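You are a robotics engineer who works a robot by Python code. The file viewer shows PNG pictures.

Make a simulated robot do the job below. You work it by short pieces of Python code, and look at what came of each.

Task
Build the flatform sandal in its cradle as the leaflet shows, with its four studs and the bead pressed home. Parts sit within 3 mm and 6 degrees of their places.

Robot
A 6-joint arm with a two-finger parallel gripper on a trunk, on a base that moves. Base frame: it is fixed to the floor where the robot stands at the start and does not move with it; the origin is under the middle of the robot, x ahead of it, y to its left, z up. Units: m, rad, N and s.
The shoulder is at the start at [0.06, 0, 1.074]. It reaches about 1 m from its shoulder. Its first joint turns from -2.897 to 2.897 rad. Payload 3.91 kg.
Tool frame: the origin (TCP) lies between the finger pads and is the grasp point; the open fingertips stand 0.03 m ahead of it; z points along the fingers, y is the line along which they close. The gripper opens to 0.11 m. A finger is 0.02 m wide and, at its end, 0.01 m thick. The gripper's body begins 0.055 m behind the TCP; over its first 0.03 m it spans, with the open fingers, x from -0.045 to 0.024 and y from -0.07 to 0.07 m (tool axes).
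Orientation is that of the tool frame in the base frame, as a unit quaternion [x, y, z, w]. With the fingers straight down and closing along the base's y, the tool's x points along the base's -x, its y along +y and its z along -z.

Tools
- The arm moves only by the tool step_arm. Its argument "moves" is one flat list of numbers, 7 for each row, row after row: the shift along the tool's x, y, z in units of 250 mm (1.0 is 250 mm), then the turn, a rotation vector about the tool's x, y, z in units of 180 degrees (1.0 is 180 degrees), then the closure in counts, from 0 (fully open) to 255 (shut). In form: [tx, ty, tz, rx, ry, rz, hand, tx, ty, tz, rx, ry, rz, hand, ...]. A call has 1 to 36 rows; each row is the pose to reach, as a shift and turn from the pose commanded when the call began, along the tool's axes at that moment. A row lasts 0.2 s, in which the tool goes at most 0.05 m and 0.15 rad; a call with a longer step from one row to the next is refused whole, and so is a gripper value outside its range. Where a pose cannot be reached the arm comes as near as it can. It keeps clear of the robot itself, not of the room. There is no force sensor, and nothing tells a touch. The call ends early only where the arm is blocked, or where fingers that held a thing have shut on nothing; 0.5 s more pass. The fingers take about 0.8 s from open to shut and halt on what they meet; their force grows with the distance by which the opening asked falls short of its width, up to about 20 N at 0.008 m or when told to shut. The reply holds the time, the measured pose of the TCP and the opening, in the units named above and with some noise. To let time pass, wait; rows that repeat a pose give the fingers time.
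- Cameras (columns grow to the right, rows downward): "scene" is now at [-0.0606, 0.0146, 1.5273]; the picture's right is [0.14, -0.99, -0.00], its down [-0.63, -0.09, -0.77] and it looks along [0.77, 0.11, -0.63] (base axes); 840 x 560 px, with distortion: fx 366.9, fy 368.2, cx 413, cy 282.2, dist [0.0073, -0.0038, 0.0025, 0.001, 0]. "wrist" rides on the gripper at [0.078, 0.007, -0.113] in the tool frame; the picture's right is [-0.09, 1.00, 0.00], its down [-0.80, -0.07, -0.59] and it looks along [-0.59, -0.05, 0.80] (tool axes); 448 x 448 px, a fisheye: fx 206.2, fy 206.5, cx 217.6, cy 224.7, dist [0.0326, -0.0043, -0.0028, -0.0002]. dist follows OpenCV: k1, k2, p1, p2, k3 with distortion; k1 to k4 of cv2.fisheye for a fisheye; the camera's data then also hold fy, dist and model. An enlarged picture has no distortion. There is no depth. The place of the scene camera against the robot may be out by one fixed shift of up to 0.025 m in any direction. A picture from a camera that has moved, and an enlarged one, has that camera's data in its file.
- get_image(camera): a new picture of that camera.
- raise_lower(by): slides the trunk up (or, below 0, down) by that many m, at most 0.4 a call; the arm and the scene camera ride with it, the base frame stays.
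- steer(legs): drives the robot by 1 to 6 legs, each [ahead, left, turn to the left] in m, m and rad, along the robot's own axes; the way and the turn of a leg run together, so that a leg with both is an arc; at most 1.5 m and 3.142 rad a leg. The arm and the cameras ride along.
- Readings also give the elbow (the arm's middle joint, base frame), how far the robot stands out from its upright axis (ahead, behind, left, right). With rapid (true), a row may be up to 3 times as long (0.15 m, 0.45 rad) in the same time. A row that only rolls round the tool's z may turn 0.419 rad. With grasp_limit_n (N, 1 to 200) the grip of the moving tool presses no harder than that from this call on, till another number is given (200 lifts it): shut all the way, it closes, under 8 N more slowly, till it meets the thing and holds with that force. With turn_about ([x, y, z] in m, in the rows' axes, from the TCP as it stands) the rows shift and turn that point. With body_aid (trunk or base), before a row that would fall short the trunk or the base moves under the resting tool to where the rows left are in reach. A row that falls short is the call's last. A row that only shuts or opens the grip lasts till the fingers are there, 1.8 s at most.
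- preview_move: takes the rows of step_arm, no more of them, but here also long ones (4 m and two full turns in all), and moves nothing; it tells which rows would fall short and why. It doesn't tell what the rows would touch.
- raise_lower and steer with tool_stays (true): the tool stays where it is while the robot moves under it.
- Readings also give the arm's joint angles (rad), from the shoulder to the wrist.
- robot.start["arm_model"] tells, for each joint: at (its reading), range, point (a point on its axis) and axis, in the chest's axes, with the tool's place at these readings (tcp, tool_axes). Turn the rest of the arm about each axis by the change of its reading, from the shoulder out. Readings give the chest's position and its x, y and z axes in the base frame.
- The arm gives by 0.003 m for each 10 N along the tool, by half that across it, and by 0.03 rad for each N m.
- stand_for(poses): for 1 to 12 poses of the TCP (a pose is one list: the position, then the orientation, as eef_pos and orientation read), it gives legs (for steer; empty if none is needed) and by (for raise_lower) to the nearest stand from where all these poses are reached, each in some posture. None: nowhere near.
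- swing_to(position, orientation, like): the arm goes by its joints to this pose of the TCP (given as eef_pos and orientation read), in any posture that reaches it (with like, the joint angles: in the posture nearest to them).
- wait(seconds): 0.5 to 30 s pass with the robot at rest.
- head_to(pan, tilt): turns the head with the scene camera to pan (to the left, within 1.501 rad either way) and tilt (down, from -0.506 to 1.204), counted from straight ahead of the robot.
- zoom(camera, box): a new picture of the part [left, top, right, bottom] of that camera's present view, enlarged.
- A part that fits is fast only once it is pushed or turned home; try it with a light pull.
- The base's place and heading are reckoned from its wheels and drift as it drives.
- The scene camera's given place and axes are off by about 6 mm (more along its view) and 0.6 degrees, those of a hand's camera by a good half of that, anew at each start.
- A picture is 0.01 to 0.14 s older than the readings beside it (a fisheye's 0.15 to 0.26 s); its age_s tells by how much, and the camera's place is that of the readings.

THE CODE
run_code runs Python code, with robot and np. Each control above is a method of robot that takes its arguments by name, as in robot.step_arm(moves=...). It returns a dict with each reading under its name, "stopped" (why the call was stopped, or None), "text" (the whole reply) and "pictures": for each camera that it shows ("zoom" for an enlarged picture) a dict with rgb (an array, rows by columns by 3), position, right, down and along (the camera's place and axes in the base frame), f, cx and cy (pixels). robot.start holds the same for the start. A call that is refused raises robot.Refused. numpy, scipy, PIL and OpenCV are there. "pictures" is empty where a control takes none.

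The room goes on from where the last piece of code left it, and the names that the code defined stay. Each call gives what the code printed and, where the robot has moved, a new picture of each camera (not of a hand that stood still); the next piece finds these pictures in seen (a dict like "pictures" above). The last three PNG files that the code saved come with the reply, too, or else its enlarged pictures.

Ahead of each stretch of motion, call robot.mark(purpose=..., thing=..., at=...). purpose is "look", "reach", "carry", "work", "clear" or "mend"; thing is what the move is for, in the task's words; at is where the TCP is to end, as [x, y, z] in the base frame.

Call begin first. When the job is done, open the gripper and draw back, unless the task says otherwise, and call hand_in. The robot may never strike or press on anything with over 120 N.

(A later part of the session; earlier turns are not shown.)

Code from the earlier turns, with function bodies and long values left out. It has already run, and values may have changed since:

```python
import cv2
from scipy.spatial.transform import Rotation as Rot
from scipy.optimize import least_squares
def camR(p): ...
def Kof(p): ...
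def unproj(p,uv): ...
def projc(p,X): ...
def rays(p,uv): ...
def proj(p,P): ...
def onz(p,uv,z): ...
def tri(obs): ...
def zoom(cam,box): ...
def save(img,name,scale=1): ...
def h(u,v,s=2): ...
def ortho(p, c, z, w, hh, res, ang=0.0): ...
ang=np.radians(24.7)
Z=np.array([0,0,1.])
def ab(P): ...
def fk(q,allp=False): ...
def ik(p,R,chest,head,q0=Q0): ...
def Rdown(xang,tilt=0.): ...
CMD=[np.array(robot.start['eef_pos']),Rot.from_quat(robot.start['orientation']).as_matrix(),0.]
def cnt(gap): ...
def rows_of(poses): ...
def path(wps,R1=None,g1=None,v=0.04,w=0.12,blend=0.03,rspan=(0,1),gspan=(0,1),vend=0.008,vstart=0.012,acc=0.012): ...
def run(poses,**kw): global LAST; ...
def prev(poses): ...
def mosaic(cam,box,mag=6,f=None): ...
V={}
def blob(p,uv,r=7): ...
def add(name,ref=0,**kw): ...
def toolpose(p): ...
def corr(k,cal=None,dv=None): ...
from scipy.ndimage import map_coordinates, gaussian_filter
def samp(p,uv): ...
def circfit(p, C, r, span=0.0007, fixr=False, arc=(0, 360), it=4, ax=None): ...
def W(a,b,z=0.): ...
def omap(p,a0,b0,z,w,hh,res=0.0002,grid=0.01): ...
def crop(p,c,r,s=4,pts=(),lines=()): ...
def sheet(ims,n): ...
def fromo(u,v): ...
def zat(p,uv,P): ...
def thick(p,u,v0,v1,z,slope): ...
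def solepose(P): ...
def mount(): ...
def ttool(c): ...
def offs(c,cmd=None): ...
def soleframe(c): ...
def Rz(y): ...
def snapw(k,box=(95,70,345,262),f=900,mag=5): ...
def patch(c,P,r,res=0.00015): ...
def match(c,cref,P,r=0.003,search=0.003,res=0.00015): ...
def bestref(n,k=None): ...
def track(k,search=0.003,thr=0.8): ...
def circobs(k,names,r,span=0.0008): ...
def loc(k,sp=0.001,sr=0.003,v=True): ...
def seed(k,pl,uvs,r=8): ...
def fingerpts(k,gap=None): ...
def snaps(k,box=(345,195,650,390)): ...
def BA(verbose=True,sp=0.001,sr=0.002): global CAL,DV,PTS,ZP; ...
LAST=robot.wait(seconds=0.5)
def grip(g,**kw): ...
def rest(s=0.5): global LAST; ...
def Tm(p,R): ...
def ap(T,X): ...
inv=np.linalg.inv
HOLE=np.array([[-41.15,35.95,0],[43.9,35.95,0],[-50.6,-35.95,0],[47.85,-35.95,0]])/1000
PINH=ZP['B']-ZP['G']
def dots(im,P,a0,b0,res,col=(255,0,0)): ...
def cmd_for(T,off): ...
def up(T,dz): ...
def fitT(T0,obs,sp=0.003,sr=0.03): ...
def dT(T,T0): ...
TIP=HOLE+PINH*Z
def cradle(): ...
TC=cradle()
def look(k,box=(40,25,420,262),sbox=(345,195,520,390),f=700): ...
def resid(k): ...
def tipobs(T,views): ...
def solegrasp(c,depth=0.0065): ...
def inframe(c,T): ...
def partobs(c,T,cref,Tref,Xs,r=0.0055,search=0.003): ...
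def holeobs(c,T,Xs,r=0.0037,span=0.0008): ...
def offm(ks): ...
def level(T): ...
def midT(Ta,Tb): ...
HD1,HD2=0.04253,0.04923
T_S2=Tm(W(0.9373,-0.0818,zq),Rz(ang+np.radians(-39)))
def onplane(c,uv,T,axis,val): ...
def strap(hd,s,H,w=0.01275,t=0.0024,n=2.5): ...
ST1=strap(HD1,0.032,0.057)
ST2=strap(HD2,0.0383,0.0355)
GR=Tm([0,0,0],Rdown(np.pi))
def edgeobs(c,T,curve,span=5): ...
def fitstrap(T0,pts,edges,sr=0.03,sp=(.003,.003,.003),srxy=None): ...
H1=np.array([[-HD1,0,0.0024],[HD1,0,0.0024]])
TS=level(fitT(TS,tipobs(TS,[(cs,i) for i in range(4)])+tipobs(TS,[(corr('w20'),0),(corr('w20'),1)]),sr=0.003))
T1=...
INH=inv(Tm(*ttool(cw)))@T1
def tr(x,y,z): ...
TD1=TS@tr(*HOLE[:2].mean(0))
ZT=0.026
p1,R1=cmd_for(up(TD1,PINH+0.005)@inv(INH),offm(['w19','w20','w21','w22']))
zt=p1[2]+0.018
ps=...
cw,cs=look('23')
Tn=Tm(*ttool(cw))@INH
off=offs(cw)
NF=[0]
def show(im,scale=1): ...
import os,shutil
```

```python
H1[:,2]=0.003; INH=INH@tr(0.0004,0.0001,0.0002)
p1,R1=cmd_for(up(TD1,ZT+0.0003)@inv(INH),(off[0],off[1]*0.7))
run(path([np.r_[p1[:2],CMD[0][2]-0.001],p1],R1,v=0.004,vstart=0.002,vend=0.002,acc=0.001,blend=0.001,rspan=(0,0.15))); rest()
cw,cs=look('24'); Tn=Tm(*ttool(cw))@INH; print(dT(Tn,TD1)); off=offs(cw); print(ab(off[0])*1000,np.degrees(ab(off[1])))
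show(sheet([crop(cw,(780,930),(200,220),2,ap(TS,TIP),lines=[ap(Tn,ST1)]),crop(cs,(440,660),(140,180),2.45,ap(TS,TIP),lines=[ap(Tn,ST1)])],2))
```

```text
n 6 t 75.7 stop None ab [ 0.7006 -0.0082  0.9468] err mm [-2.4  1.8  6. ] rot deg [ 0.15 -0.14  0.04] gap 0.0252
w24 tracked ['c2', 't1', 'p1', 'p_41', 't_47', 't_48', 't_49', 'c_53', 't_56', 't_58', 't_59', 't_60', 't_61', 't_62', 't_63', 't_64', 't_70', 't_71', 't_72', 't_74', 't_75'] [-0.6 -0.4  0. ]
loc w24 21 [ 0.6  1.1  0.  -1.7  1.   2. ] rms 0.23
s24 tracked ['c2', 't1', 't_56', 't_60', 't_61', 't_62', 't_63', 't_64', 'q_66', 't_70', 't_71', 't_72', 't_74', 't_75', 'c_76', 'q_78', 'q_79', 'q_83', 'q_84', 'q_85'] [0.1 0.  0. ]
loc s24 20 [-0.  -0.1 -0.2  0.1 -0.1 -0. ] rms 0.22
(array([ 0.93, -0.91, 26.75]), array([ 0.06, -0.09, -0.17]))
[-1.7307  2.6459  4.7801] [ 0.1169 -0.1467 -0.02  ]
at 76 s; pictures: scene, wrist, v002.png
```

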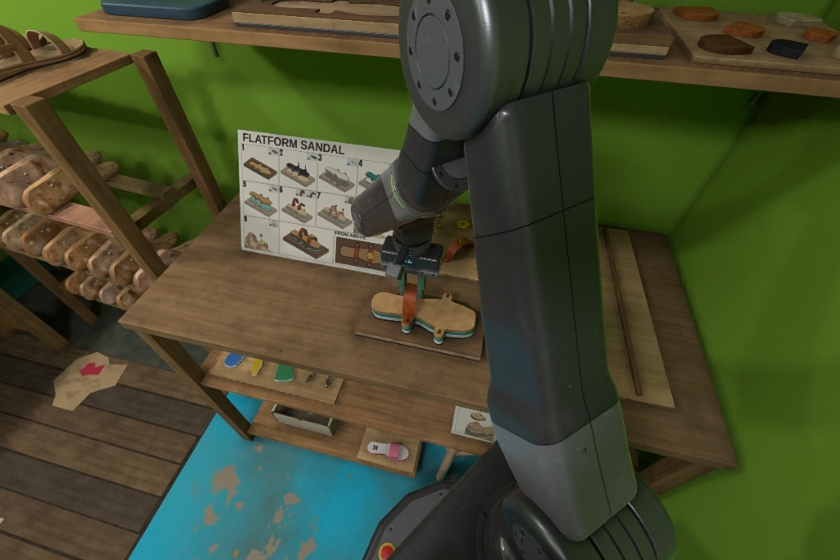

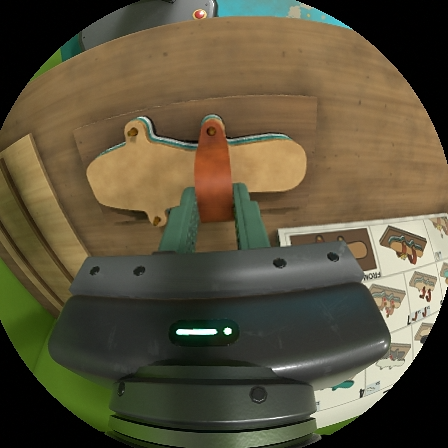

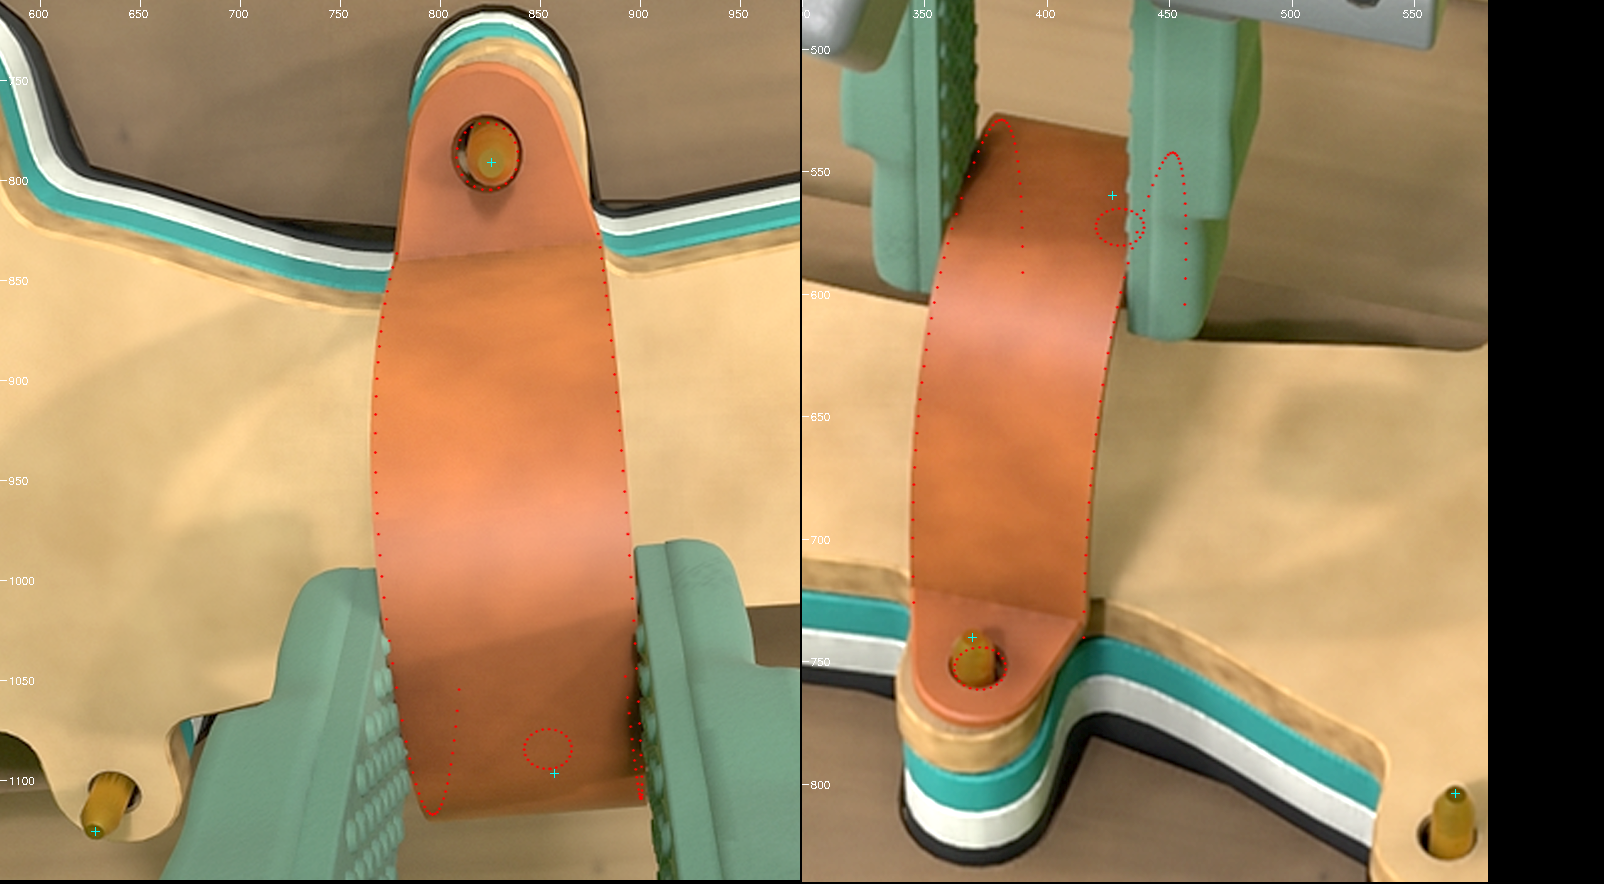

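```python
H2=np.array([[-HD2,0,0.003],[HD2,0,0.003]]); PIN2=np.array([0,0,0.0513])
c21,c22,s24=corr('w21'),corr('w22'),corr('s24')
P=ap(T_S2,PIN2); ob=[(c,proj(c,circfit(c,P,0.0015,0.0008,fixr=True)[0])[0]) for c in(c21,c22)]+[(corr('s17'),(694.5,254.5)),(corr('w20b'),(655,443))]; X,e=tri(ob); print(ab(X),e); PIN2[2]=X[2]-ZP['q']
T2=fitstrap(T_S2,[(c,PIN2,uv) for c,uv in ob]+holeobs(c22,T_S2,H2[:1],0.0039)+holeobs(corr('s22'),T_S2,H2[:1],0.0038),[edgeobs(c22,T_S2,ST2[2:22])],sp=(.003,.003,.0001),srxy=0.001); print(dT(T2,T_S2)); T_S2=T2
show(crop(s24,(680,320),(130,110),3,[ap(T_S2,PIN2)],lines=[ap(T_S2,ST2)]))
robot.mark(purpose='clear',thing='tall strap',at=ttool(cw)[0].tolist())
grip(cnt(0.045))
G2=up(T_S2@GR,0.0355-0.011+0.03); p1,R1=cmd_for(G2,offm(['w21','w22','w24'])); zt=0.975
pm_=0.5*(CMD[0]+p1)
ps=path([np.r_[CMD[0][:2],zt],np.r_[0.7*CMD[0][:2]+0.3*p1[:2],zt],np.r_[p1[:2],0.935],p1],R1,rspan=(0.2,0.85),vend=0.006,blend=0.02)
robot.mark(purpose='reach',thing='low strap',at=G2[:3,3].tolist())
run(ps); rest()
cw,cs=look('25',sbox=(345,195,560,390)); print(dT(Tm(*ttool(cw)),G2)); off=offs(cw); print(ab(off[0])*1000,np.degrees(ab(off[1])))
show(crop(cw,(830,980),(300,270),1.8,[ap(T_S2,PIN2)],lines=[ap(T_S2,ST2)])); show(V['s25']['rgb'],0.8)
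```

```text
[ 0.9375 -0.0817  0.8801] [0.0001, 0.0001, 0.0003, 0.0002]
[-0.74 -0.56] 3.89 | 
[-0.45 -0.14] 4.18 | 
fit [ 0.4 -0.4  0.5 -0.4 -0.7 -0.7 -1.2 -0.  -0.1  2.4  0.5 -0.4] edge med 0.66 dw 0.46
(array([-0.1 ,  0.35,  0.1 ]), array([0.12, 0.15, 0.55]))
n 1 t 77.2 stop None ab [ 0.7016 -0.0079  0.9448] err mm [-1.4  2.1  4. ] rot deg [ 0.04 -0.16  0.04] gap 0.0454
n 11 t 80.4 stop None ab [ 0.9375 -0.0828  0.8836] err mm [-0.9  2.5  4.5] rot deg [-0.02 -0.01  0.1 ] gap 0.0454
w25 tracked ['t2', 'p_38', 't_59', 'q_66', 'q_67', 'q_68', 'q_69', 'q_77', 'q_78', 'q_79', 'q_84', 'q_85', 'q_86'] [-0.4 -0.   0. ]
loc w25 13 [ 0.6  0.2 -0.2  0.2  1.2 -0.3] rms 0.25
s25 tracked ['c2', 't1', 't_56', 't_59', 't_60', 't_61', 't_62', 't_63', 't_64', 'q_66', 'q_67', 'q_68', 'q_69', 't_70', 't_71', 't_72', 't_74', 't_75', 'c_76', 'q_78', 'q_79', 'q_83', 'q_84', 'q_85', 'q_86'] [-0.  0.  0.]
loc s25 25 [-0.1  0.2 -0.3 -0.2 -0.3 -0.1] rms 0.29
(array([ 1.28, -0.39, -0.01]), array([-0.07,  0.22,  0.16]))
[0.108  3.4935 4.1433] [0.165  0.1464 0.0644]
at 81 s; pictures: scene, wrist, v003.png, v004.png, v005.png
```

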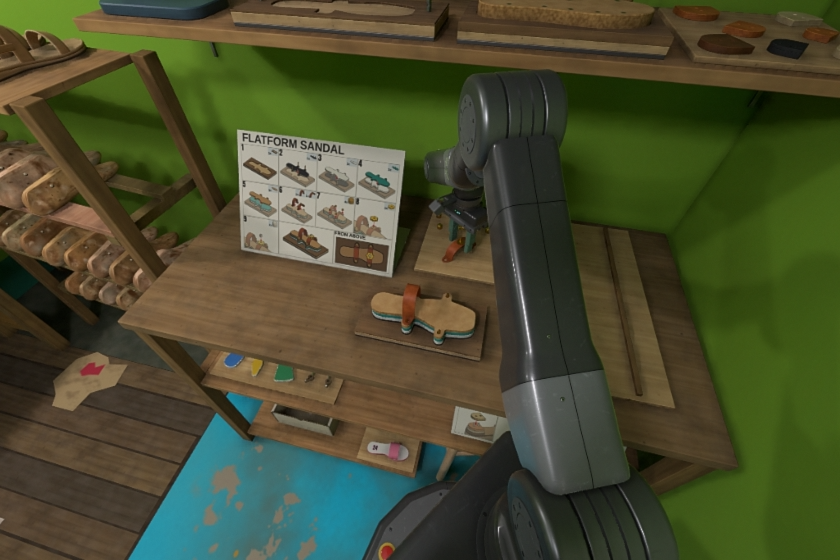

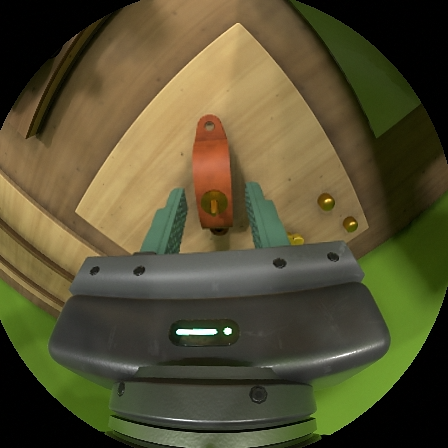

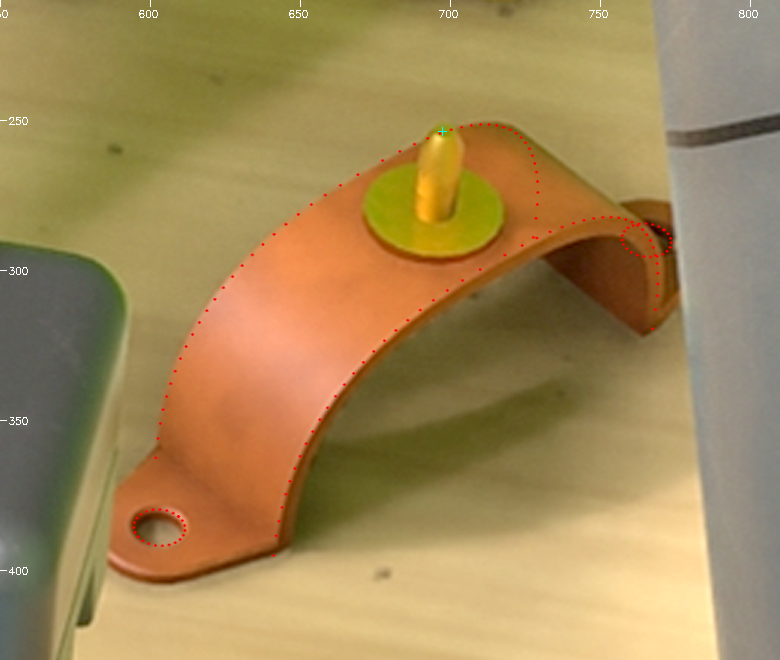

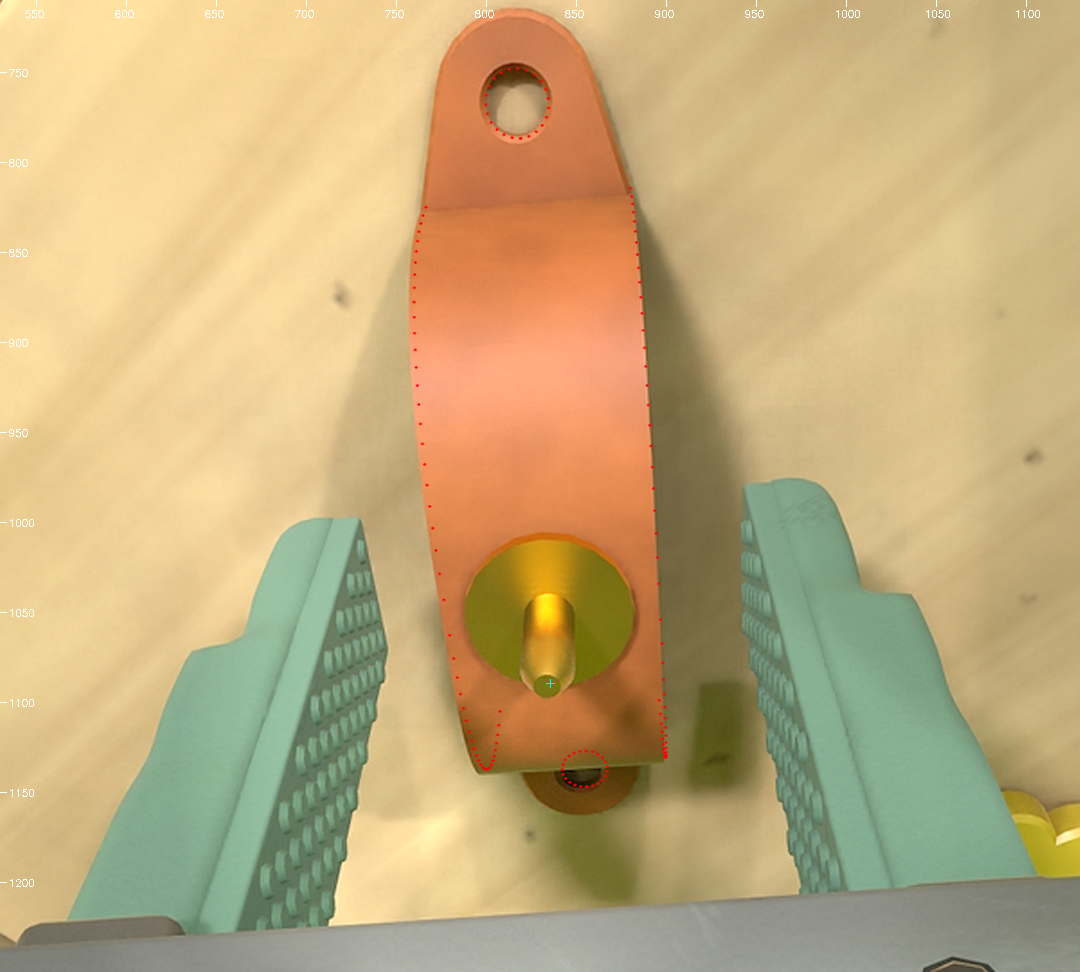

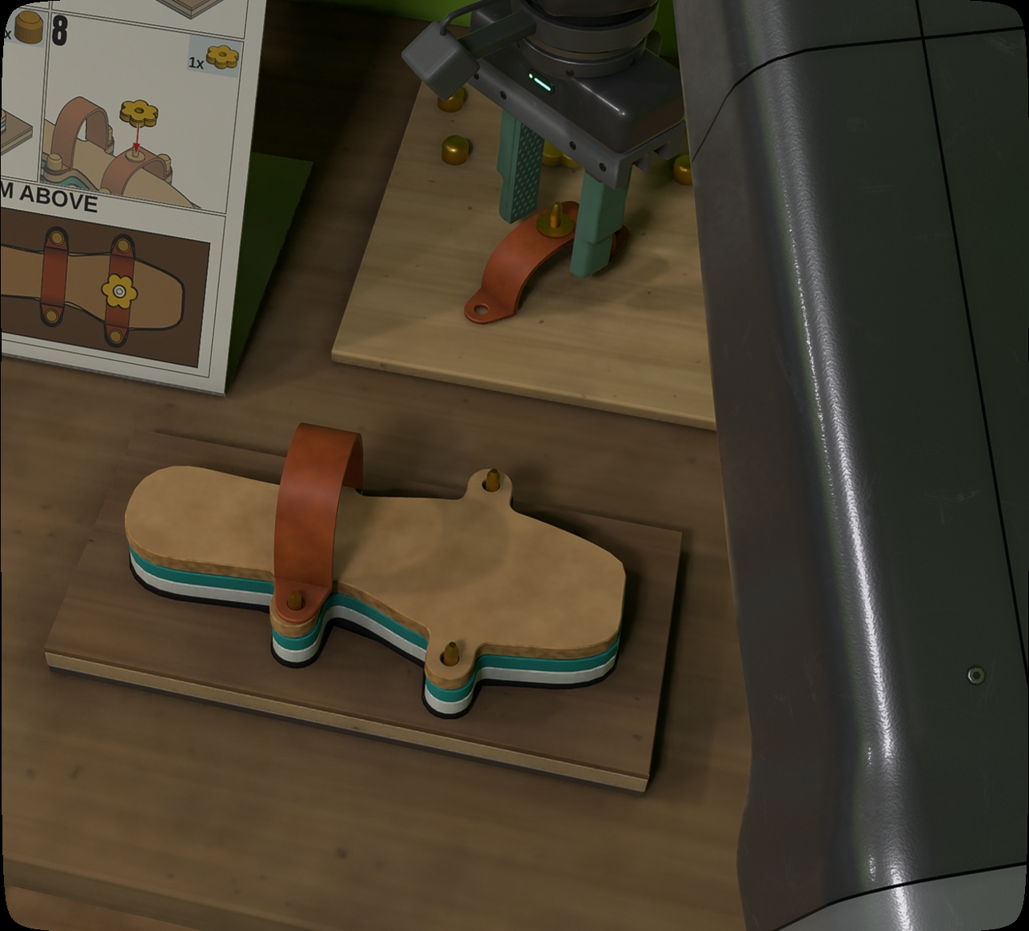

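```python
grip(255); rest()
cw,cs=look('26',sbox=(345,195,560,390))
def pinob(c,T,X,r=0.0012,span=0.0009): ci=inframe(c,T); C,r_,e=circfit(ci,X,r,span,fixr=True); print('pin',np.round((C-X)*1000,2),round(e*1000,2)); return [(c,X,proj(ci,C)[0])]
Tt=Tm(*ttool(cw)); y_=(inv(T_S2)@Tt)[1,3]; T0=T_S2@tr(0,y_-0.0002,0)
T1=fitstrap(T0,holeobs(cw,T0,H2[:1],0.0042,0.0006)+pinob(cw,T0,PIN2),[edgeobs(cw,T0,ST2[i],6) for i in(slice(2,15),slice(52,65))],sp=(.003,.003,.0001),srxy=0.002); print(dT(T1,T_S2)); INH=inv(Tt)@T1; print(INH)
show(crop(cw,(830,940),(130,240),1.8,[ap(T1,PIN2)],lines=[ap(T1,ST2)]))
assert 0.023<LAST['finger_gap']<0.028
TS=level(fitT(TS,tipobs(TS,[(cs,i) for i in (0,2,3)])+tipobs(TS,[(corr('w24'),i) for i in(0,2,3)]),sr=0.003)); print(dT(TS,TC))
TD2=TS@tr(*HOLE[2:].mean(0))
p1,R1=cmd_for(up(TD2,PINH+0.005)@inv(INH),offm(['w23','w24'])); zt=p1[2]+0.018
ps=path([np.r_[CMD[0][:2],zt-0.01],np.r_[p1[:2],zt],p1],R1,v=0.035,vstart=0.008,vend=0.005,acc=0.008,rspan=(0.15,0.7),blend=0.025)
robot.mark(purpose='carry',thing='low strap',at=(up(TD2,ZT)@inv(INH))[:3,3].tolist())
run(ps); rest()
cw,cs=look('27'); Tn=Tm(*ttool(cw))@INH; print(dT(Tn,TD2)); off=offs(cw); print(ab(off[0])*1000,np.degrees(ab(off[1])))
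holeobs(cw,Tn,H2[:1],0.0042,0.0006); pinob(cw,Tn,PIN2); holeobs(cs,Tn,H2[:1])
show(sheet([crop(cw,(880,940),(220,240),1.8,ap(TS,TIP),lines=[ap(Tn,ST2)]),crop(cs,(540,700),(160,170),2.5,ap(TS,TIP),lines=[ap(Tn,ST2)])],2))
```

```text
n 1 t 81.9 stop None ab [ 0.9375 -0.0826  0.8838] err mm [-0.8  2.7  4.7] rot deg [ 0.31 -0.17  0.1 ] gap 0.0252
w26 tracked ['t_59', 'q_66', 'q_67', 'q_68', 'q_69', 'q_77', 'q_78', 'q_79', 'q_83', 'q_84', 'q_85', 'q_86'] [-0.4  1.2  0. ]
loc w26 12 [ 0.7 -0.8  1.  -1.2  1.  -0.7] rms 0.24
s26 tracked ['c2', 't1', 't_56', 't_59', 't_60', 't_61', 't_62', 't_63', 't_64', 'q_66', 'q_67', 'q_68', 'q_69', 't_70', 't_71', 't_72', 't_74', 't_75', 'c_76', 'q_78', 'q_79', 'q_84', 'q_85', 'q_86', 'q_88'] [-0.   0.1  0. ]
loc s26 25 [ 0.1  0.1 -0.1 -0.2 -0.1 -0.1] rms 0.16
[0.09 0.6 ] 4.25 | 
pin [0.91 0.13 0.  ] 0.29
fit [-0.2  0.7 -0.2 -2.2] edge med 0.20 dw 0.33
(array([0.45, 0.3 , 0.07]), array([ 0.13,  0.14, -0.45]))
[[-0.9999 -0.011  -0.0043  0.001 ]
 [-0.011   0.9999  0.0019 -0.0002]
 [ 0.0043  0.0019 -1.      0.0546]
 [ 0.      0.      0.      1.    ]]
fit px [-0.1  0.1 -0.1 -0.3 -0.1  0.  -0.2 -0.2  0.2  0.2 -0.3 -0.1]
(array([-0.3 ,  0.84, -0.32]), array([ 0.  ,  0.  , -0.12]))
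n 13 t 86.0 stop None ab [ 0.6974 -0.0804  0.9403] err mm [-1.9  1.1  2.7] rot deg [ 0.1  -0.08  0.28] gap 0.0252
w27 tracked ['c2', 't1', 'p1', 'p2', 'p_41', 't_47', 't_48', 't_49', 't_56', 't_58', 't_59', 't_60', 't_61', 't_62', 't_63', 't_64', 't_70', 't_71', 't_72', 't_74', 't_75', 'c_76'] [-0.1 -2.   0. ]
loc w27 22 [-0.5  1.5 -0.1  1.3  0.5  0.6] rms 0.34
s27 tracked ['c2', 't1', 't_56', 't_60', 't_61', 't_62', 't_63', 't_64', 't_70', 't_71', 't_72', 't_74', 't_75', 'c_76', 'q_77', 'q_86', 'q_87', 'q_89'] [-0.1  0.   0. ]
loc s27 18 [ 0.1  0.  -0.3  0.  -0.2  0.1] rms 0.25
(array([ 0.59,  0.21, 41.99]), array([ 0.06, -0.04,  0.16]))
[-1.5822  3.2921  3.9625] [ 0.1633 -0.1457  0.2513]
[-0.13  0.05] 4.25 | 
pin [-0.14  0.    0.  ] 0.4
[-0.98  0.17] 3.87 |
at 87 s; pictures: scene, wrist, v006.png, v007.png
```

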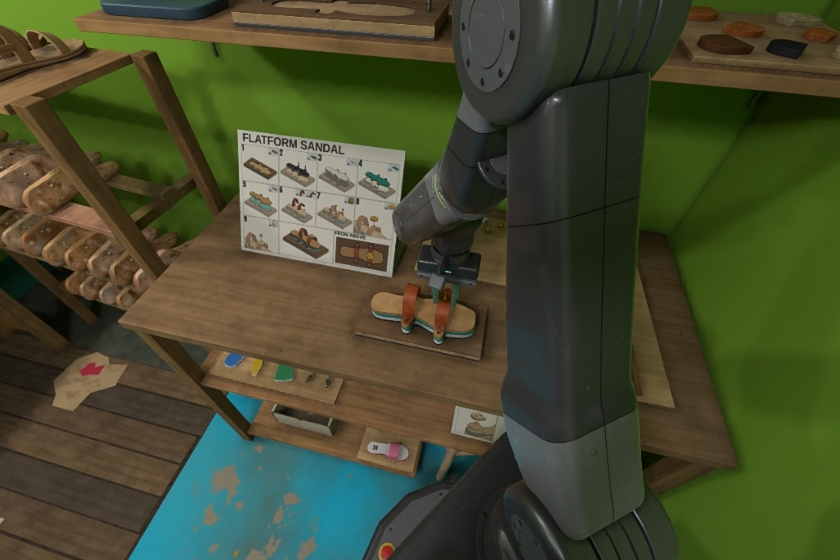

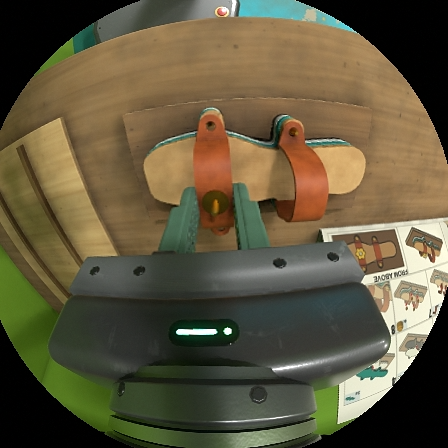

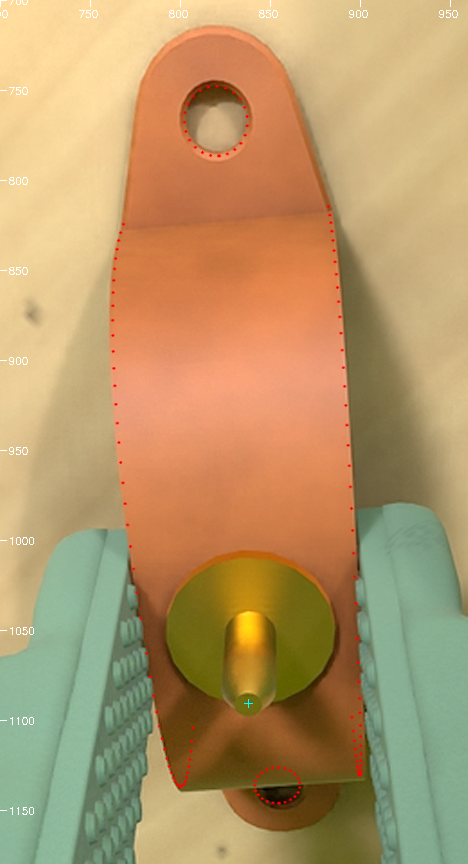

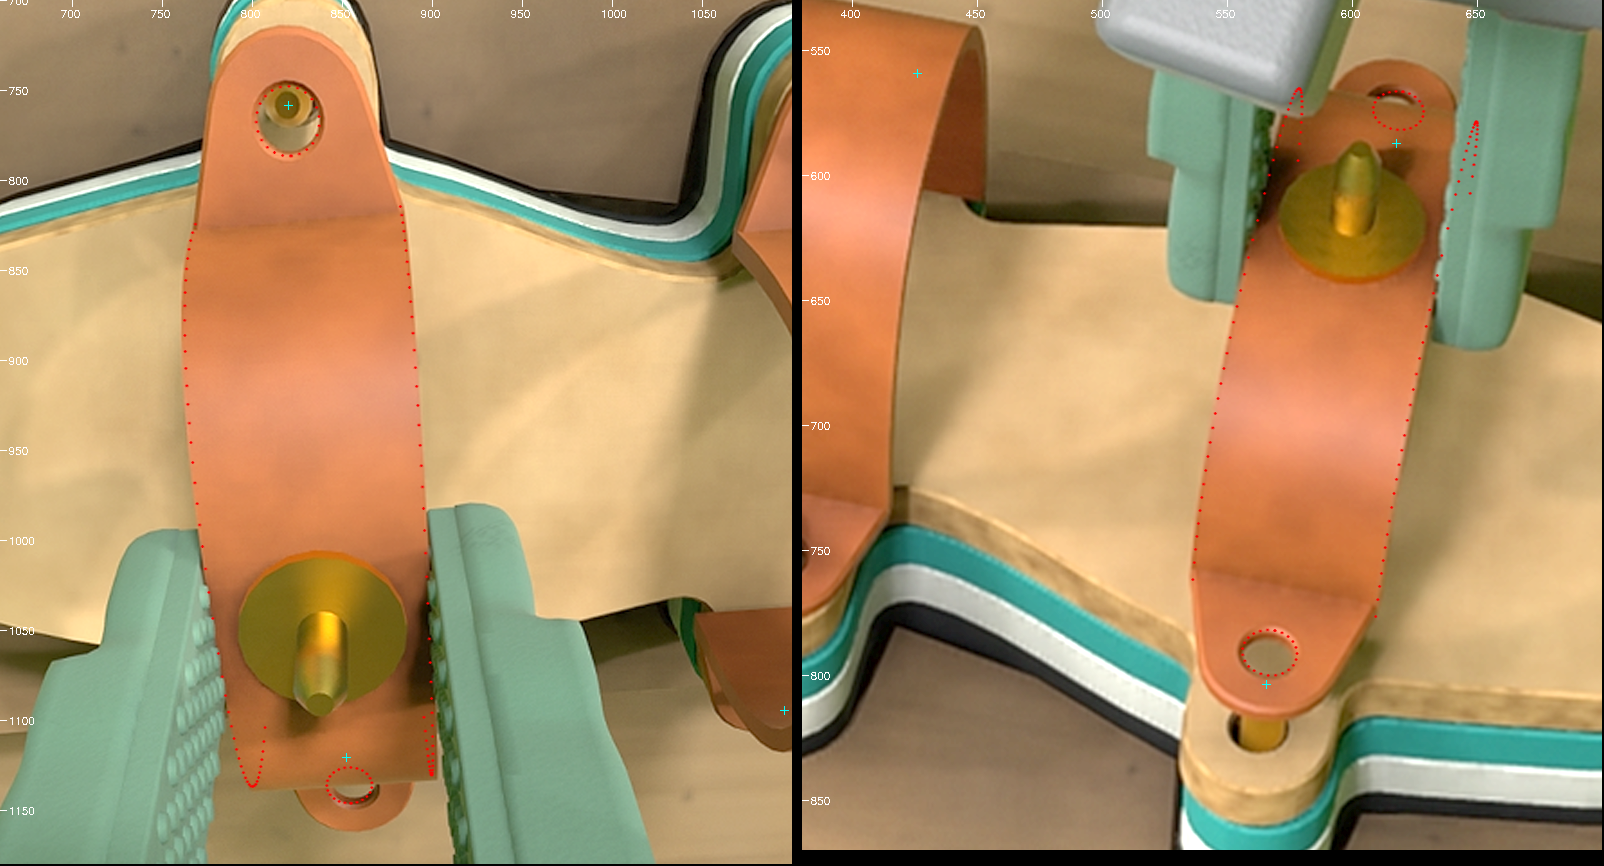

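```python
INH=INH@Tm([0.0001,0.0003,0],Rz(np.radians(0.35)))
p1,R1=cmd_for(up(TD2,ZT+0.0002)@inv(INH),offm(['w27','w27','w24']))
run(path([np.r_[p1[:2],CMD[0][2]-0.001],p1],R1,v=0.004,vstart=0.002,vend=0.002,acc=0.001,blend=0.001,rspan=(0,0.15))); rest()
cw,cs=look('28',sbox=(345,195,560,390)); Tn=Tm(*ttool(cw))@INH; print(dT(Tn,TD2)); off=offs(cw); print(ab(off[0])*1000,np.degrees(ab(off[1])))
show(sheet([crop(cw,(960,940),(300,240),1.8,ap(TS,TIP),lines=[ap(Tn,ST2)]),crop(cs,(540,700),(160,170),2.5,ap(TS,TIP),lines=[ap(Tn,ST2)])],2))
```

```text
n 6 t 87.9 stop None ab [ 0.6976 -0.079   0.927 ] err mm [-1.1  2.7  5.4] rot deg [ 0.16 -0.09  0.23] gap 0.0252
w28 tracked ['c2', 't1', 'p1', 'p_41', 't_47', 't_48', 't_49', 't_56', 't_58', 't_60', 't_62', 't_63', 't_70', 't_71', 't_72', 't_75', 'c_76'] [-0.9 -0.8  0. ]
loc w28 17 [0.7 1.1 0.7 0.1 0.4 1.5] rms 0.28
s28 tracked ['c2', 't1', 't_56', 't_60', 't_61', 't_62', 't_63', 't_64', 't_70', 't_71', 't_72', 't_74', 't_75', 'c_76', 'q_77', 'q_86', 'q_87'] [-0.2 -0.   0. ]
loc s28 17 [ 0.  -0.   0.2 -0.  -0.   0. ] rms 0.17
(array([ 1.  ,  0.39, 26.97]), array([-0.  ,  0.01,  0.  ]))
[-0.6254  3.4733  5.0078] [ 0.146  -0.1407  0.1631]
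at 88 s; pictures: scene, wrist
```

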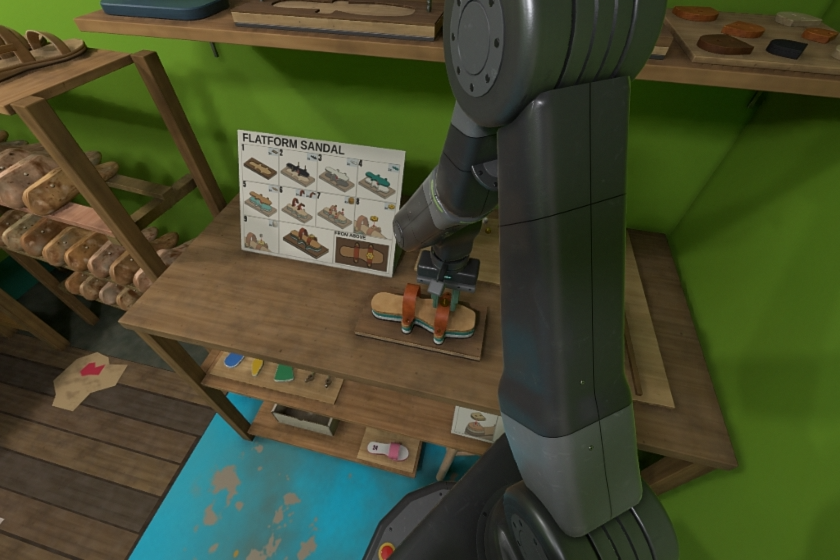

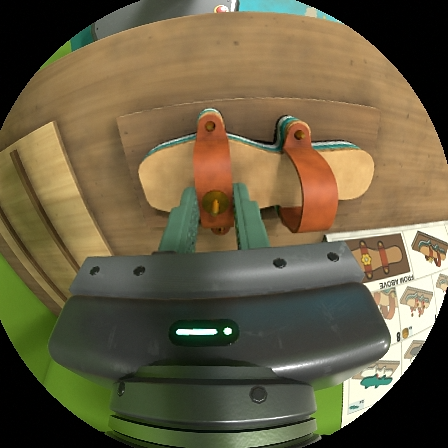

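```python
def show(im,scale=1):
    NF[0]+=1; scale=min(scale,1900/max(im.shape[:2])); save(im,'v%03d.png'%NF[0],scale)
show(sheet([crop(cw,(980,950),(260,250),1.7,ap(TS,TIP),lines=[ap(Tn,ST2)]),crop(cs,(540,700),(160,170),2.5,ap(TS,TIP),lines=[ap(Tn,ST2)])],2))
BA(False); zq=ZP['q']; c25=corr('w25'); s17=corr('s17')
SM={n:onz(s17,uv,zq+0.006)[0] for n,uv in dict(LF=(561.5,122),LN=(566.5,187.5),RN=(856.5,212),RF=(934,180.5),bead=(839,152)).items()}
for n in SM: SM[n][2]=zq; print(n,ab(SM[n]))
ims=[]
for k,n,r_ in [('w25','LN',55),('w25','LF',55),('w20b','RN',55),('w20b','RF',55),('w20b','bead',60),('s17','LN',25),('s0','LN',25),('s0','bead',25)]:
    c=corr(k); ims.append(crop(c,proj(c,SM[n]+0.006*Z)[0],r_,200/r_,[SM[n],SM[n]+0.012*Z]))
show(sheet(ims,4))
```

```text
cal [ 1.8  0.2  2.5  1.6 -2.5  1.6  0.7 -0.2 -0. ] sd [0.1 0.2 0.4 0.5 0.6 0.7 0.1 0.1 0.3]
planes {'k': 0.83568, 'c': 0.84051, 't': 0.81952, 'p': 0.82854, 'G': 0.84635, 'T': 0.84632, 'W': 0.84607, 'B': 0.88396, 'q': 0.82841}
LF [ 1.0682 -0.003   0.8284]
LN [ 1.0209 -0.0141  0.8284]
RN [ 1.0342 -0.1486  0.8284]
RF [ 1.065  -0.1821  0.8284]
bead [ 1.0759 -0.1363  0.8284]
at 88 s; pictures: v009.png, v010.png
```

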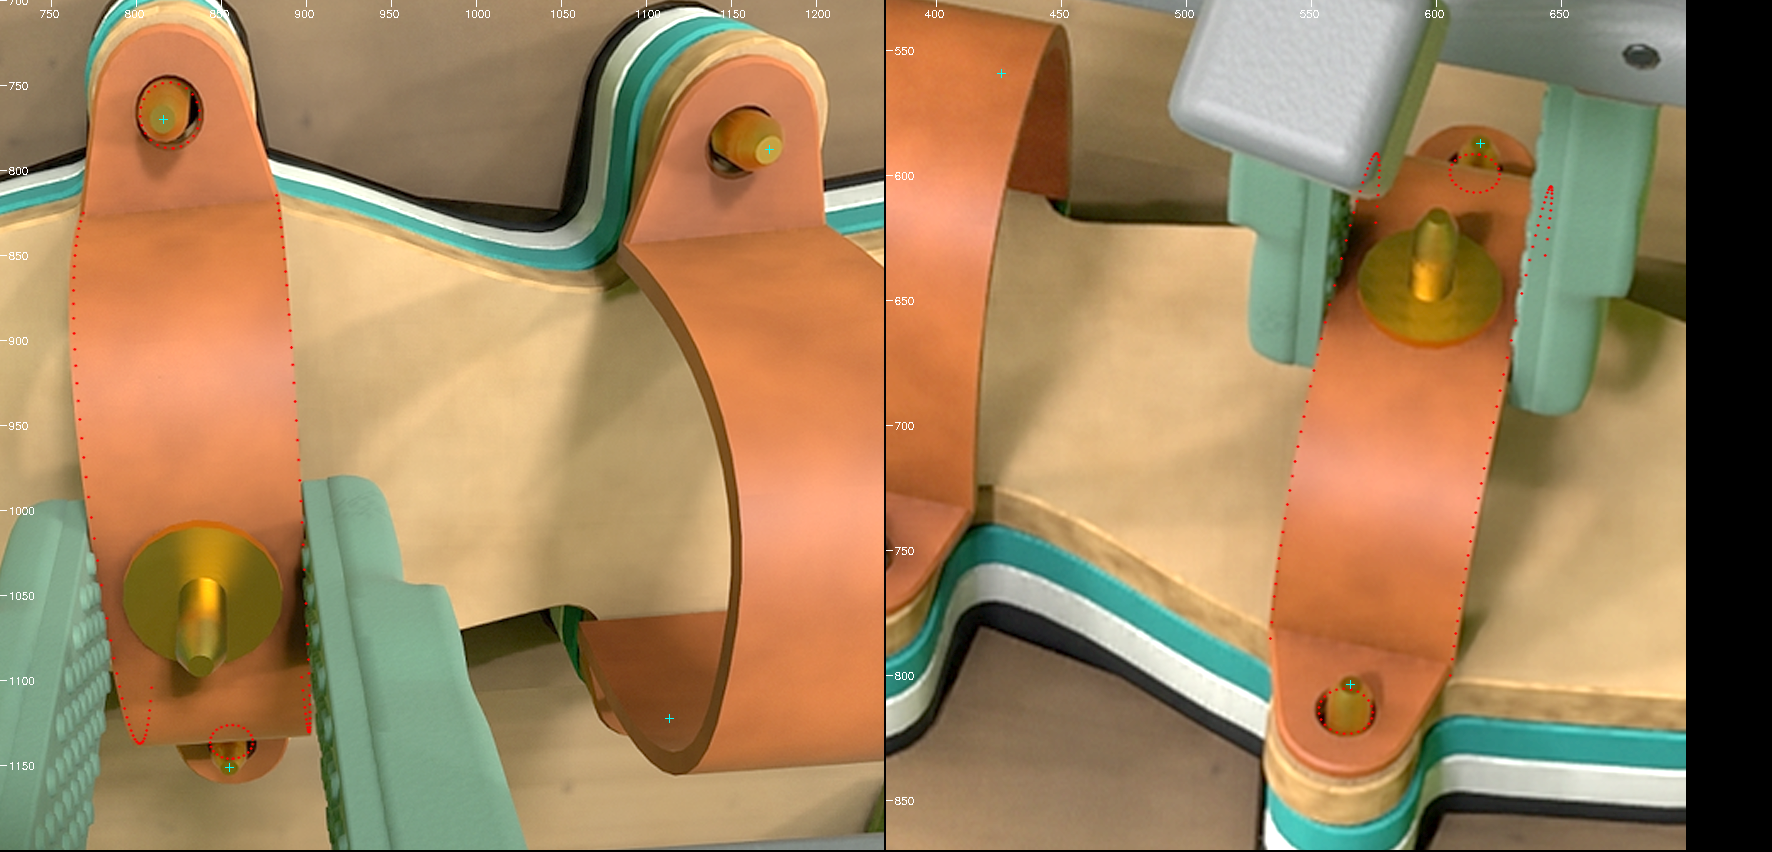

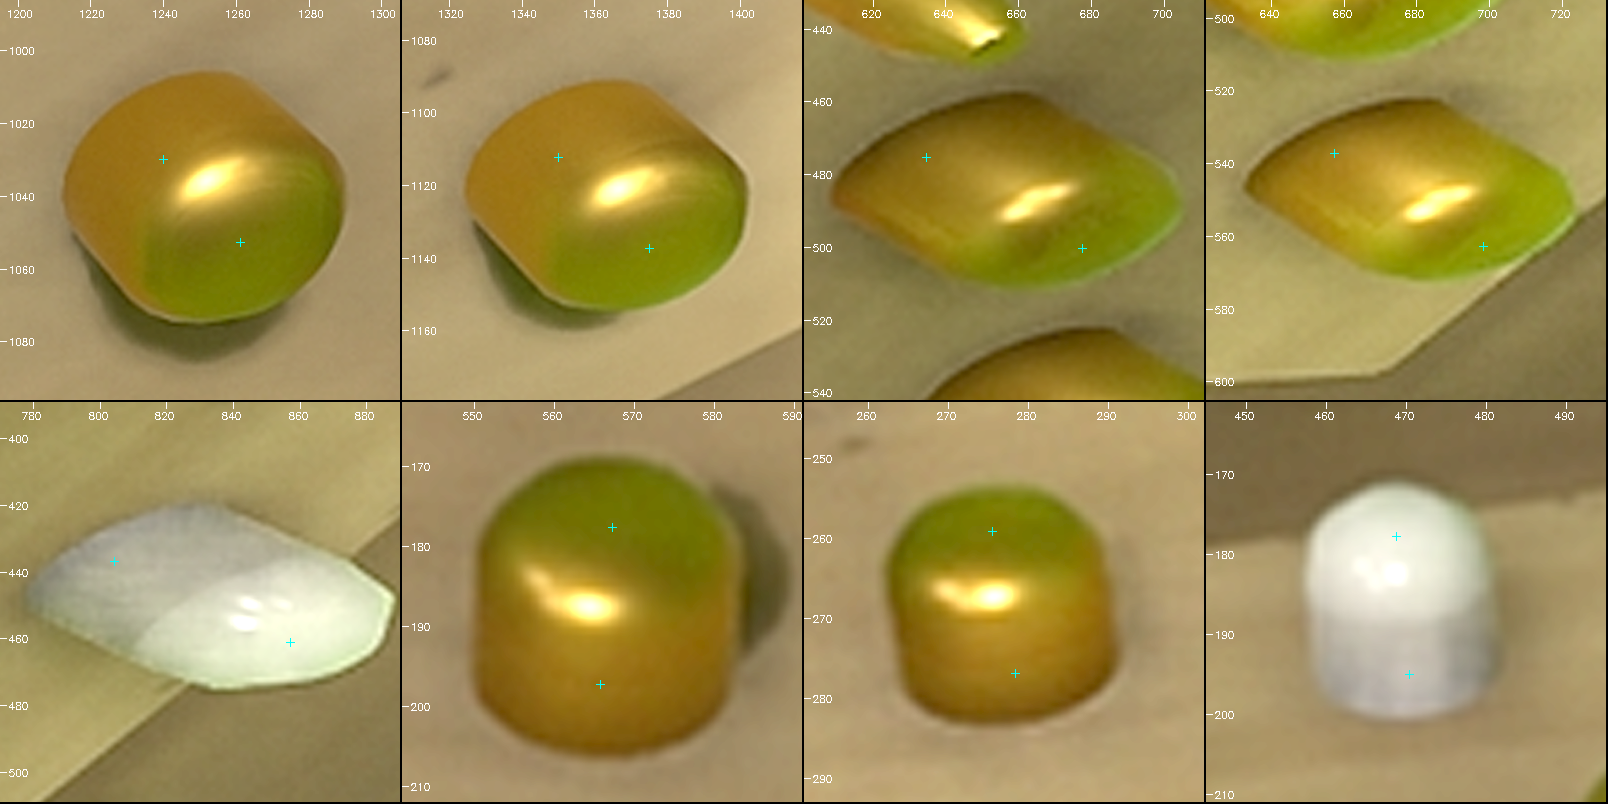

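```python
CC=np.linspace(0,2*np.pi,90,endpoint=False)
def rev(sh): r,h1,r2,h2=sh; return np.vstack([np.c_[a*np.cos(CC),a*np.sin(CC),0*CC+b] for a,b in[(r,0.0002),(r,h1),(r2,h2)]])
def hullpts(c,T,sh,N=60):
    uv=proj(c,ap(T,rev(sh))); hl=cv2.convexHull(uv.astype(np.float32))[:,0].astype(float); hl=np.vstack([hl,hl[:1]]); S=np.r_[0,np.cumsum(np.linalg.norm(np.diff(hl,axis=0),axis=1))]
    f=lambda s_:np.c_[np.interp(s_%S[-1],S,hl[:,0]),np.interp(s_%S[-1],S,hl[:,1])]; s_=np.arange(N)/N*S[-1]; q=f(s_); t=f(s_+.7)-f(s_-.7); t/=np.linalg.norm(t,axis=1,keepdims=True); n=np.c_[t[:,1],-t[:,0]]
    if ((q-q.mean(0))*n).sum()<0: n=-n
    return q,n
def siledges(c,T,sh,span,feat='chroma',keep=None):
    q,n=hullpts(c,T,sh); s_=np.linspace(-span,span,41); I=samp(c,q[:,None]+n[:,None]*s_[None,:,None]); I=gaussian_filter(I,(0,0.7/(s_[1]-s_[0]),0),mode='nearest')
    if feat=='chroma': G=np.gradient(I[...,2]-0.2*I[...,0],axis=1)
    elif feat=='white': G=-np.gradient(I[...,2],axis=1)
    else: G=np.linalg.norm(np.gradient(I,axis=1),axis=2)
    e=q+n*s_[G.argmax(1)][:,None]; m=np.ones(len(q),bool) if keep is None else keep(q,n)
    return c,e[m],n[m]
def fitrev(cams,T0,sh,free=(0,1),shape=False,feat='chroma',spans=(6,3,2.5),keep=None,v=True):
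    T=T0.copy(); sh=np.array(sh,float); free=list(free)
    for sp in spans:
        E=[siledges(c,T,sh,sp*(1.6 if c['cam']=='wrist' else 1),feat,keep) for c in cams]
        def un(x): d=np.zeros(6); d[free]=x[:len(free)]; return T@Tm(d[:3],Rot.from_rotvec(d[3:]).as_matrix()),sh+(x[len(free):] if shape else 0)
        def f(x):
            T_,s_=un(x); return np.concatenate([(proj(c,ap(T_,rev(s_)))@n.T).max(0)-(e*n).sum(1) for c,e,n in E]+[x/0.01])
        s=least_squares(f,np.zeros(len(free)+(4 if shape else 0)),x_scale=1e-3,loss='cauchy',f_scale=0.7); T,sh=un(s.x)
    if v: print(ab(T[:3,3]),np.round(sh*1000,2),'med %.2f'%np.median(np.abs(s.fun)))
    return T,sh
SHS=(.0075,.009,.005,.012); SHB=(.007,.009,.003,.014); TSM={}
for n,ks in [('LN',['w25','s17','s0','s21']),('LF',['w25','s17','s0','s21']),('RN',['w20b','s17','s0','w19b']),('RF',['w20b','s17','s0','w19b'])]:
    TSM[n],sh=fitrev([corr(k) for k in ks],Tm(SM[n],Rz(ang)),SHS,shape=True)
    if n=='LN': SHS=sh
TSM['bead'],SHB=fitrev([corr(k) for k in ['w20b','s17','s0','w19b']],Tm(SM['bead'],Rz(ang)),SHB,shape=True,feat='white')
cw,cs=corr('w28'),corr('s28'); TC=cradle(); TS=level(fitT(TS,tipobs(TS,[(cs,0),(cs,2),(cw,0),(cw,2),(cw,3)]),sr=0.003)); print(dT(TS,TC)); print(ab(ap(TS,TIP)))
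ch=np.array(LAST['chest position'])
for n in TSM:
    for ti in(0,10,20):
        R=Rdown(ang+np.pi,np.radians(ti)); p=TSM[n][:3,3]+0.004*Z-0.026*R[:,2]; q,e=ik(p,R,ch,-0.181); print(n,ti,np.round(q,2),round(e,4))
for i in range(4):
    for ti in(-10,0,10,20):
        R=Rdown(ang+np.pi,np.radians(ti)); p=ap(TS,TIP[i])-0.026*R[:,2]; q,e=ik(p,R,ch,-0.181); print(i,ti,np.round(q,2),round(e,4))
```

```text
[ 1.0216 -0.0138  0.8284] [ 7.58  9.04  6.17 11.53] med 0.15
[ 1.0688 -0.0025  0.8284] [ 7.59  9.02  6.08 11.62] med 0.16
[ 1.0349 -0.1484  0.8284] [ 7.61  8.35  6.52 11.  ] med 0.25
[ 1.0659 -0.1819  0.8284] [ 7.68  8.92  6.29 11.22] med 0.21
[ 1.0766 -0.1362  0.8284] [ 6.93 10.06  3.33 14.01] med 0.22
[ 0.6989 -0.043 ] -0.8458687013409484
fit px [-0.  -0.  -0.  -0.3 -0.  -0.3  0.2  0.2 -0.4 -0.2]
(array([-0.57,  0.15,  0.04]), array([ 0.  ,  0.  , -0.06]))
[[ 0.6577 -0.0063  0.8823]
 [ 0.7427 -0.0076  0.8823]
 [ 0.6471 -0.078   0.8823]
 [ 0.7456 -0.0796  0.8823]]
LN 0 [-1.05  1.37  0.    0.47  0.    1.3   0.44] 0.0
LN 10 [-1.07  1.27  0.    0.72 -0.09  0.99  0.51] 0.0
LN 20 [-1.1   1.21  0.    0.92 -0.25  0.71  0.65] 0.0
LF 0 [-1.04  1.57  0.    0.03 -0.    1.53  0.43] 0.0034
LF 10 [-1.06  1.41  0.    0.4  -0.08  1.17  0.47] 0.0
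LF 20 [-1.08  1.32  0.    0.66 -0.21  0.85  0.58] 0.0
RN 0 [-0.87  1.31  0.    0.62  0.    1.22  0.26] 0.0
RN 10 [-0.89  1.22  0.    0.84 -0.06  0.92  0.31] 0.0
RN 20 [-0.9   1.16  0.    1.03 -0.17  0.62  0.41] 0.0
RF 0 [-0.82  1.38  0.    0.45  0.    1.31  0.21] 0.0
RF 10 [-0.83  1.28  0.    0.7  -0.04  0.99  0.24] 0.0
RF 20 [-0.84  1.21  0.    0.91 -0.12  0.69  0.31] 0.0
bead 0 [-0.87  1.45  0.    0.3   0.    1.39  0.26] 0.0
bead 10 [-0.89  1.32  0.    0.6  -0.05  1.05  0.3 ] 0.0
bead 20 [-0.9   1.25  0.    0.83 -0.14  0.74  0.38] 0.0
0 -10 [-1.36  0.77  0.    1.65  0.16  0.86  0.64] 0.0
0 0 [-1.43  0.72  0.    1.77  0.    0.65  0.82] 0.0
0 10 [-1.5   0.7   0.    1.92 -0.32  0.44  1.17] 0.0
0 20 [-1.26  0.67  0.    1.86  2.57 -0.39 -1.99] 0.0
1 -10 [-1.25  0.87  0.    1.42  0.12  1.    0.56] 0.0
1 0 [-1.3   0.81  0.    1.55  0.    0.77  0.69] 0.0
1 10 [-1.35  0.78  0.    1.7  -0.23  0.55  0.93] 0.0
1 20 [-1.37  0.77  0.    1.88 -0.8   0.33  1.5 ] 0.0
2 -10 [-1.25  0.71  0.    1.79  0.15  0.79  0.53] 0.0
2 0 [-1.32  0.66  0.    1.92  0.    0.56  0.7 ] 0.0
2 10 [-1.38  0.64  0.    2.08 -0.4   0.32  1.14] 0.0
2 20 [-1.11  0.61  0.    2.    2.5  -0.27 -2.04] 0.0
3 -10 [-1.13  0.83  0.    1.52  0.11  0.95  0.45] 0.0
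3 0 [-1.18  0.77  0.    1.65  0.    0.72  0.56] 0.0
3 10 [-1.22  0.73  0.    1.8  -0.22  0.47  0.8 ] 0.0
3 20 [-1.2   0.73  0.    2.02 -1.08  0.21  1.62] 0.0
at 88 s; pictures: none, as the robot has not moved
```

```python
SHS=np.array([.0076,.009,.0062,.0115])
def studgrasp(T,xang,tilt=0.,offx=0.004,tipz=0.0035):
    R=Rdown(ang+xang,tilt); xh=np.array([np.cos(ang+xang),np.sin(ang+xang),0]); return Tm(T[:3,3]+offx*xh+tipz*Z-0.03*R[:,2],R)
robot.mark(purpose='clear',thing='low strap',at=ttool(cw)[0].tolist())
grip(cnt(0.042))
G=studgrasp(TSM['RF'],np.pi); p1,R1=cmd_for(G,offm(['w25','w26','w8','w21'])); zt=0.965
ps=path([np.r_[CMD[0][:2],zt],np.r_[0.8*CMD[0][:2]+0.2*p1[:2],zt],np.r_[p1[:2],0.90],p1],R1,cnt(0.03),rspan=(0.2,0.85),gspan=(0.35,0.7),vend=0.004,blend=0.02); prev(ps)
robot.mark(purpose='reach',thing='stud',at=G[:3,3].tolist())
run(ps); rest()
cw,cs=look('29',sbox=(345,195,560,390)); print(dT(Tm(*ttool(cw)),G)); off=offs(cw); print(ab(off[0])*1000,np.degrees(ab(off[1])))
T1,_=fitrev([cw],TSM['RF'],SHS); print('in tool',ap(inv(Tm(*ttool(cw))),T1[:3,3]))
def outl(c,T,sh):
    q,n=hullpts(c,T,sh,40); o,d=rays(c,q); return o+d*0.2
def both(cw,cs,T,sh,pts=()):
    P=ap(T,[0,0,0.004]); return sheet([crop(cw,proj(cw,P)[0],110,3.5,pts,lines=[outl(cw,T,sh)]),crop(cs,proj(cs,P)[0],70,5.5,pts,lines=[outl(cs,T,sh)])],2)
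show(both(cw,cs,T1,SHS)); show(V['s29']['rgb'],0.8)
```

```text
n 1 t 89.2 stop None ab [ 0.6974 -0.0806  0.925 ] err mm [-1.3  1.1  3.4] rot deg [ 0.04 -0.11  0.23] gap 0.0426
every row is in reach
n 14 t 93.0 stop None ab [ 1.0615 -0.1838  0.8631] err mm [-0.8  1.2  5.6] rot deg [-0.14 -0.02 -0.13] gap 0.0302
w29 tracked ['p_42', 'p_43', 'q_78', 'q_79', 'p_80', 'q_81', 'q_82', 'q_83', 'q_85', 'q_86', 'q_87', 'q_88', 'q_89'] [-0.5  1.4  0. ]
loc w29 13 [ 1.1 -1.  -0.1 -0.3  0.4  1.3] rms 0.53
s29 tracked ['c2', 't1', 't_47', 't_48', 't_56', 't_59', 't_60', 't_61', 't_62', 't_63', 't_64', 'q_66', 'q_67', 'q_68', 'q_69', 't_70', 't_71', 't_72', 't_74', 't_75', 'c_76', 'q_77', 'q_78', 'q_79', 'q_81', 'q_82', 'q_83', 'q_84', 'q_85', 'q_86', 'q_87', 'q_88', 'q_89'] [-0.1  0.1  0. ]
loc s29 33 [-0.  -0.  -0.  -0.  -0.1  0. ] rms 0.13
(array([ 0.19, -0.49,  0.5 ]), array([-0.17,  0.03, -0.18]))
[-0.3074  2.6246  4.8707] [ 0.0061 -0.119  -0.2008]
[ 1.066  -0.1821  0.8284] [ 7.6  9.   6.2 11.5] med 0.20
in tool [-0.004   0.0004  0.034 ]
at 94 s; pictures: scene, wrist, v011.png, v012.png
```

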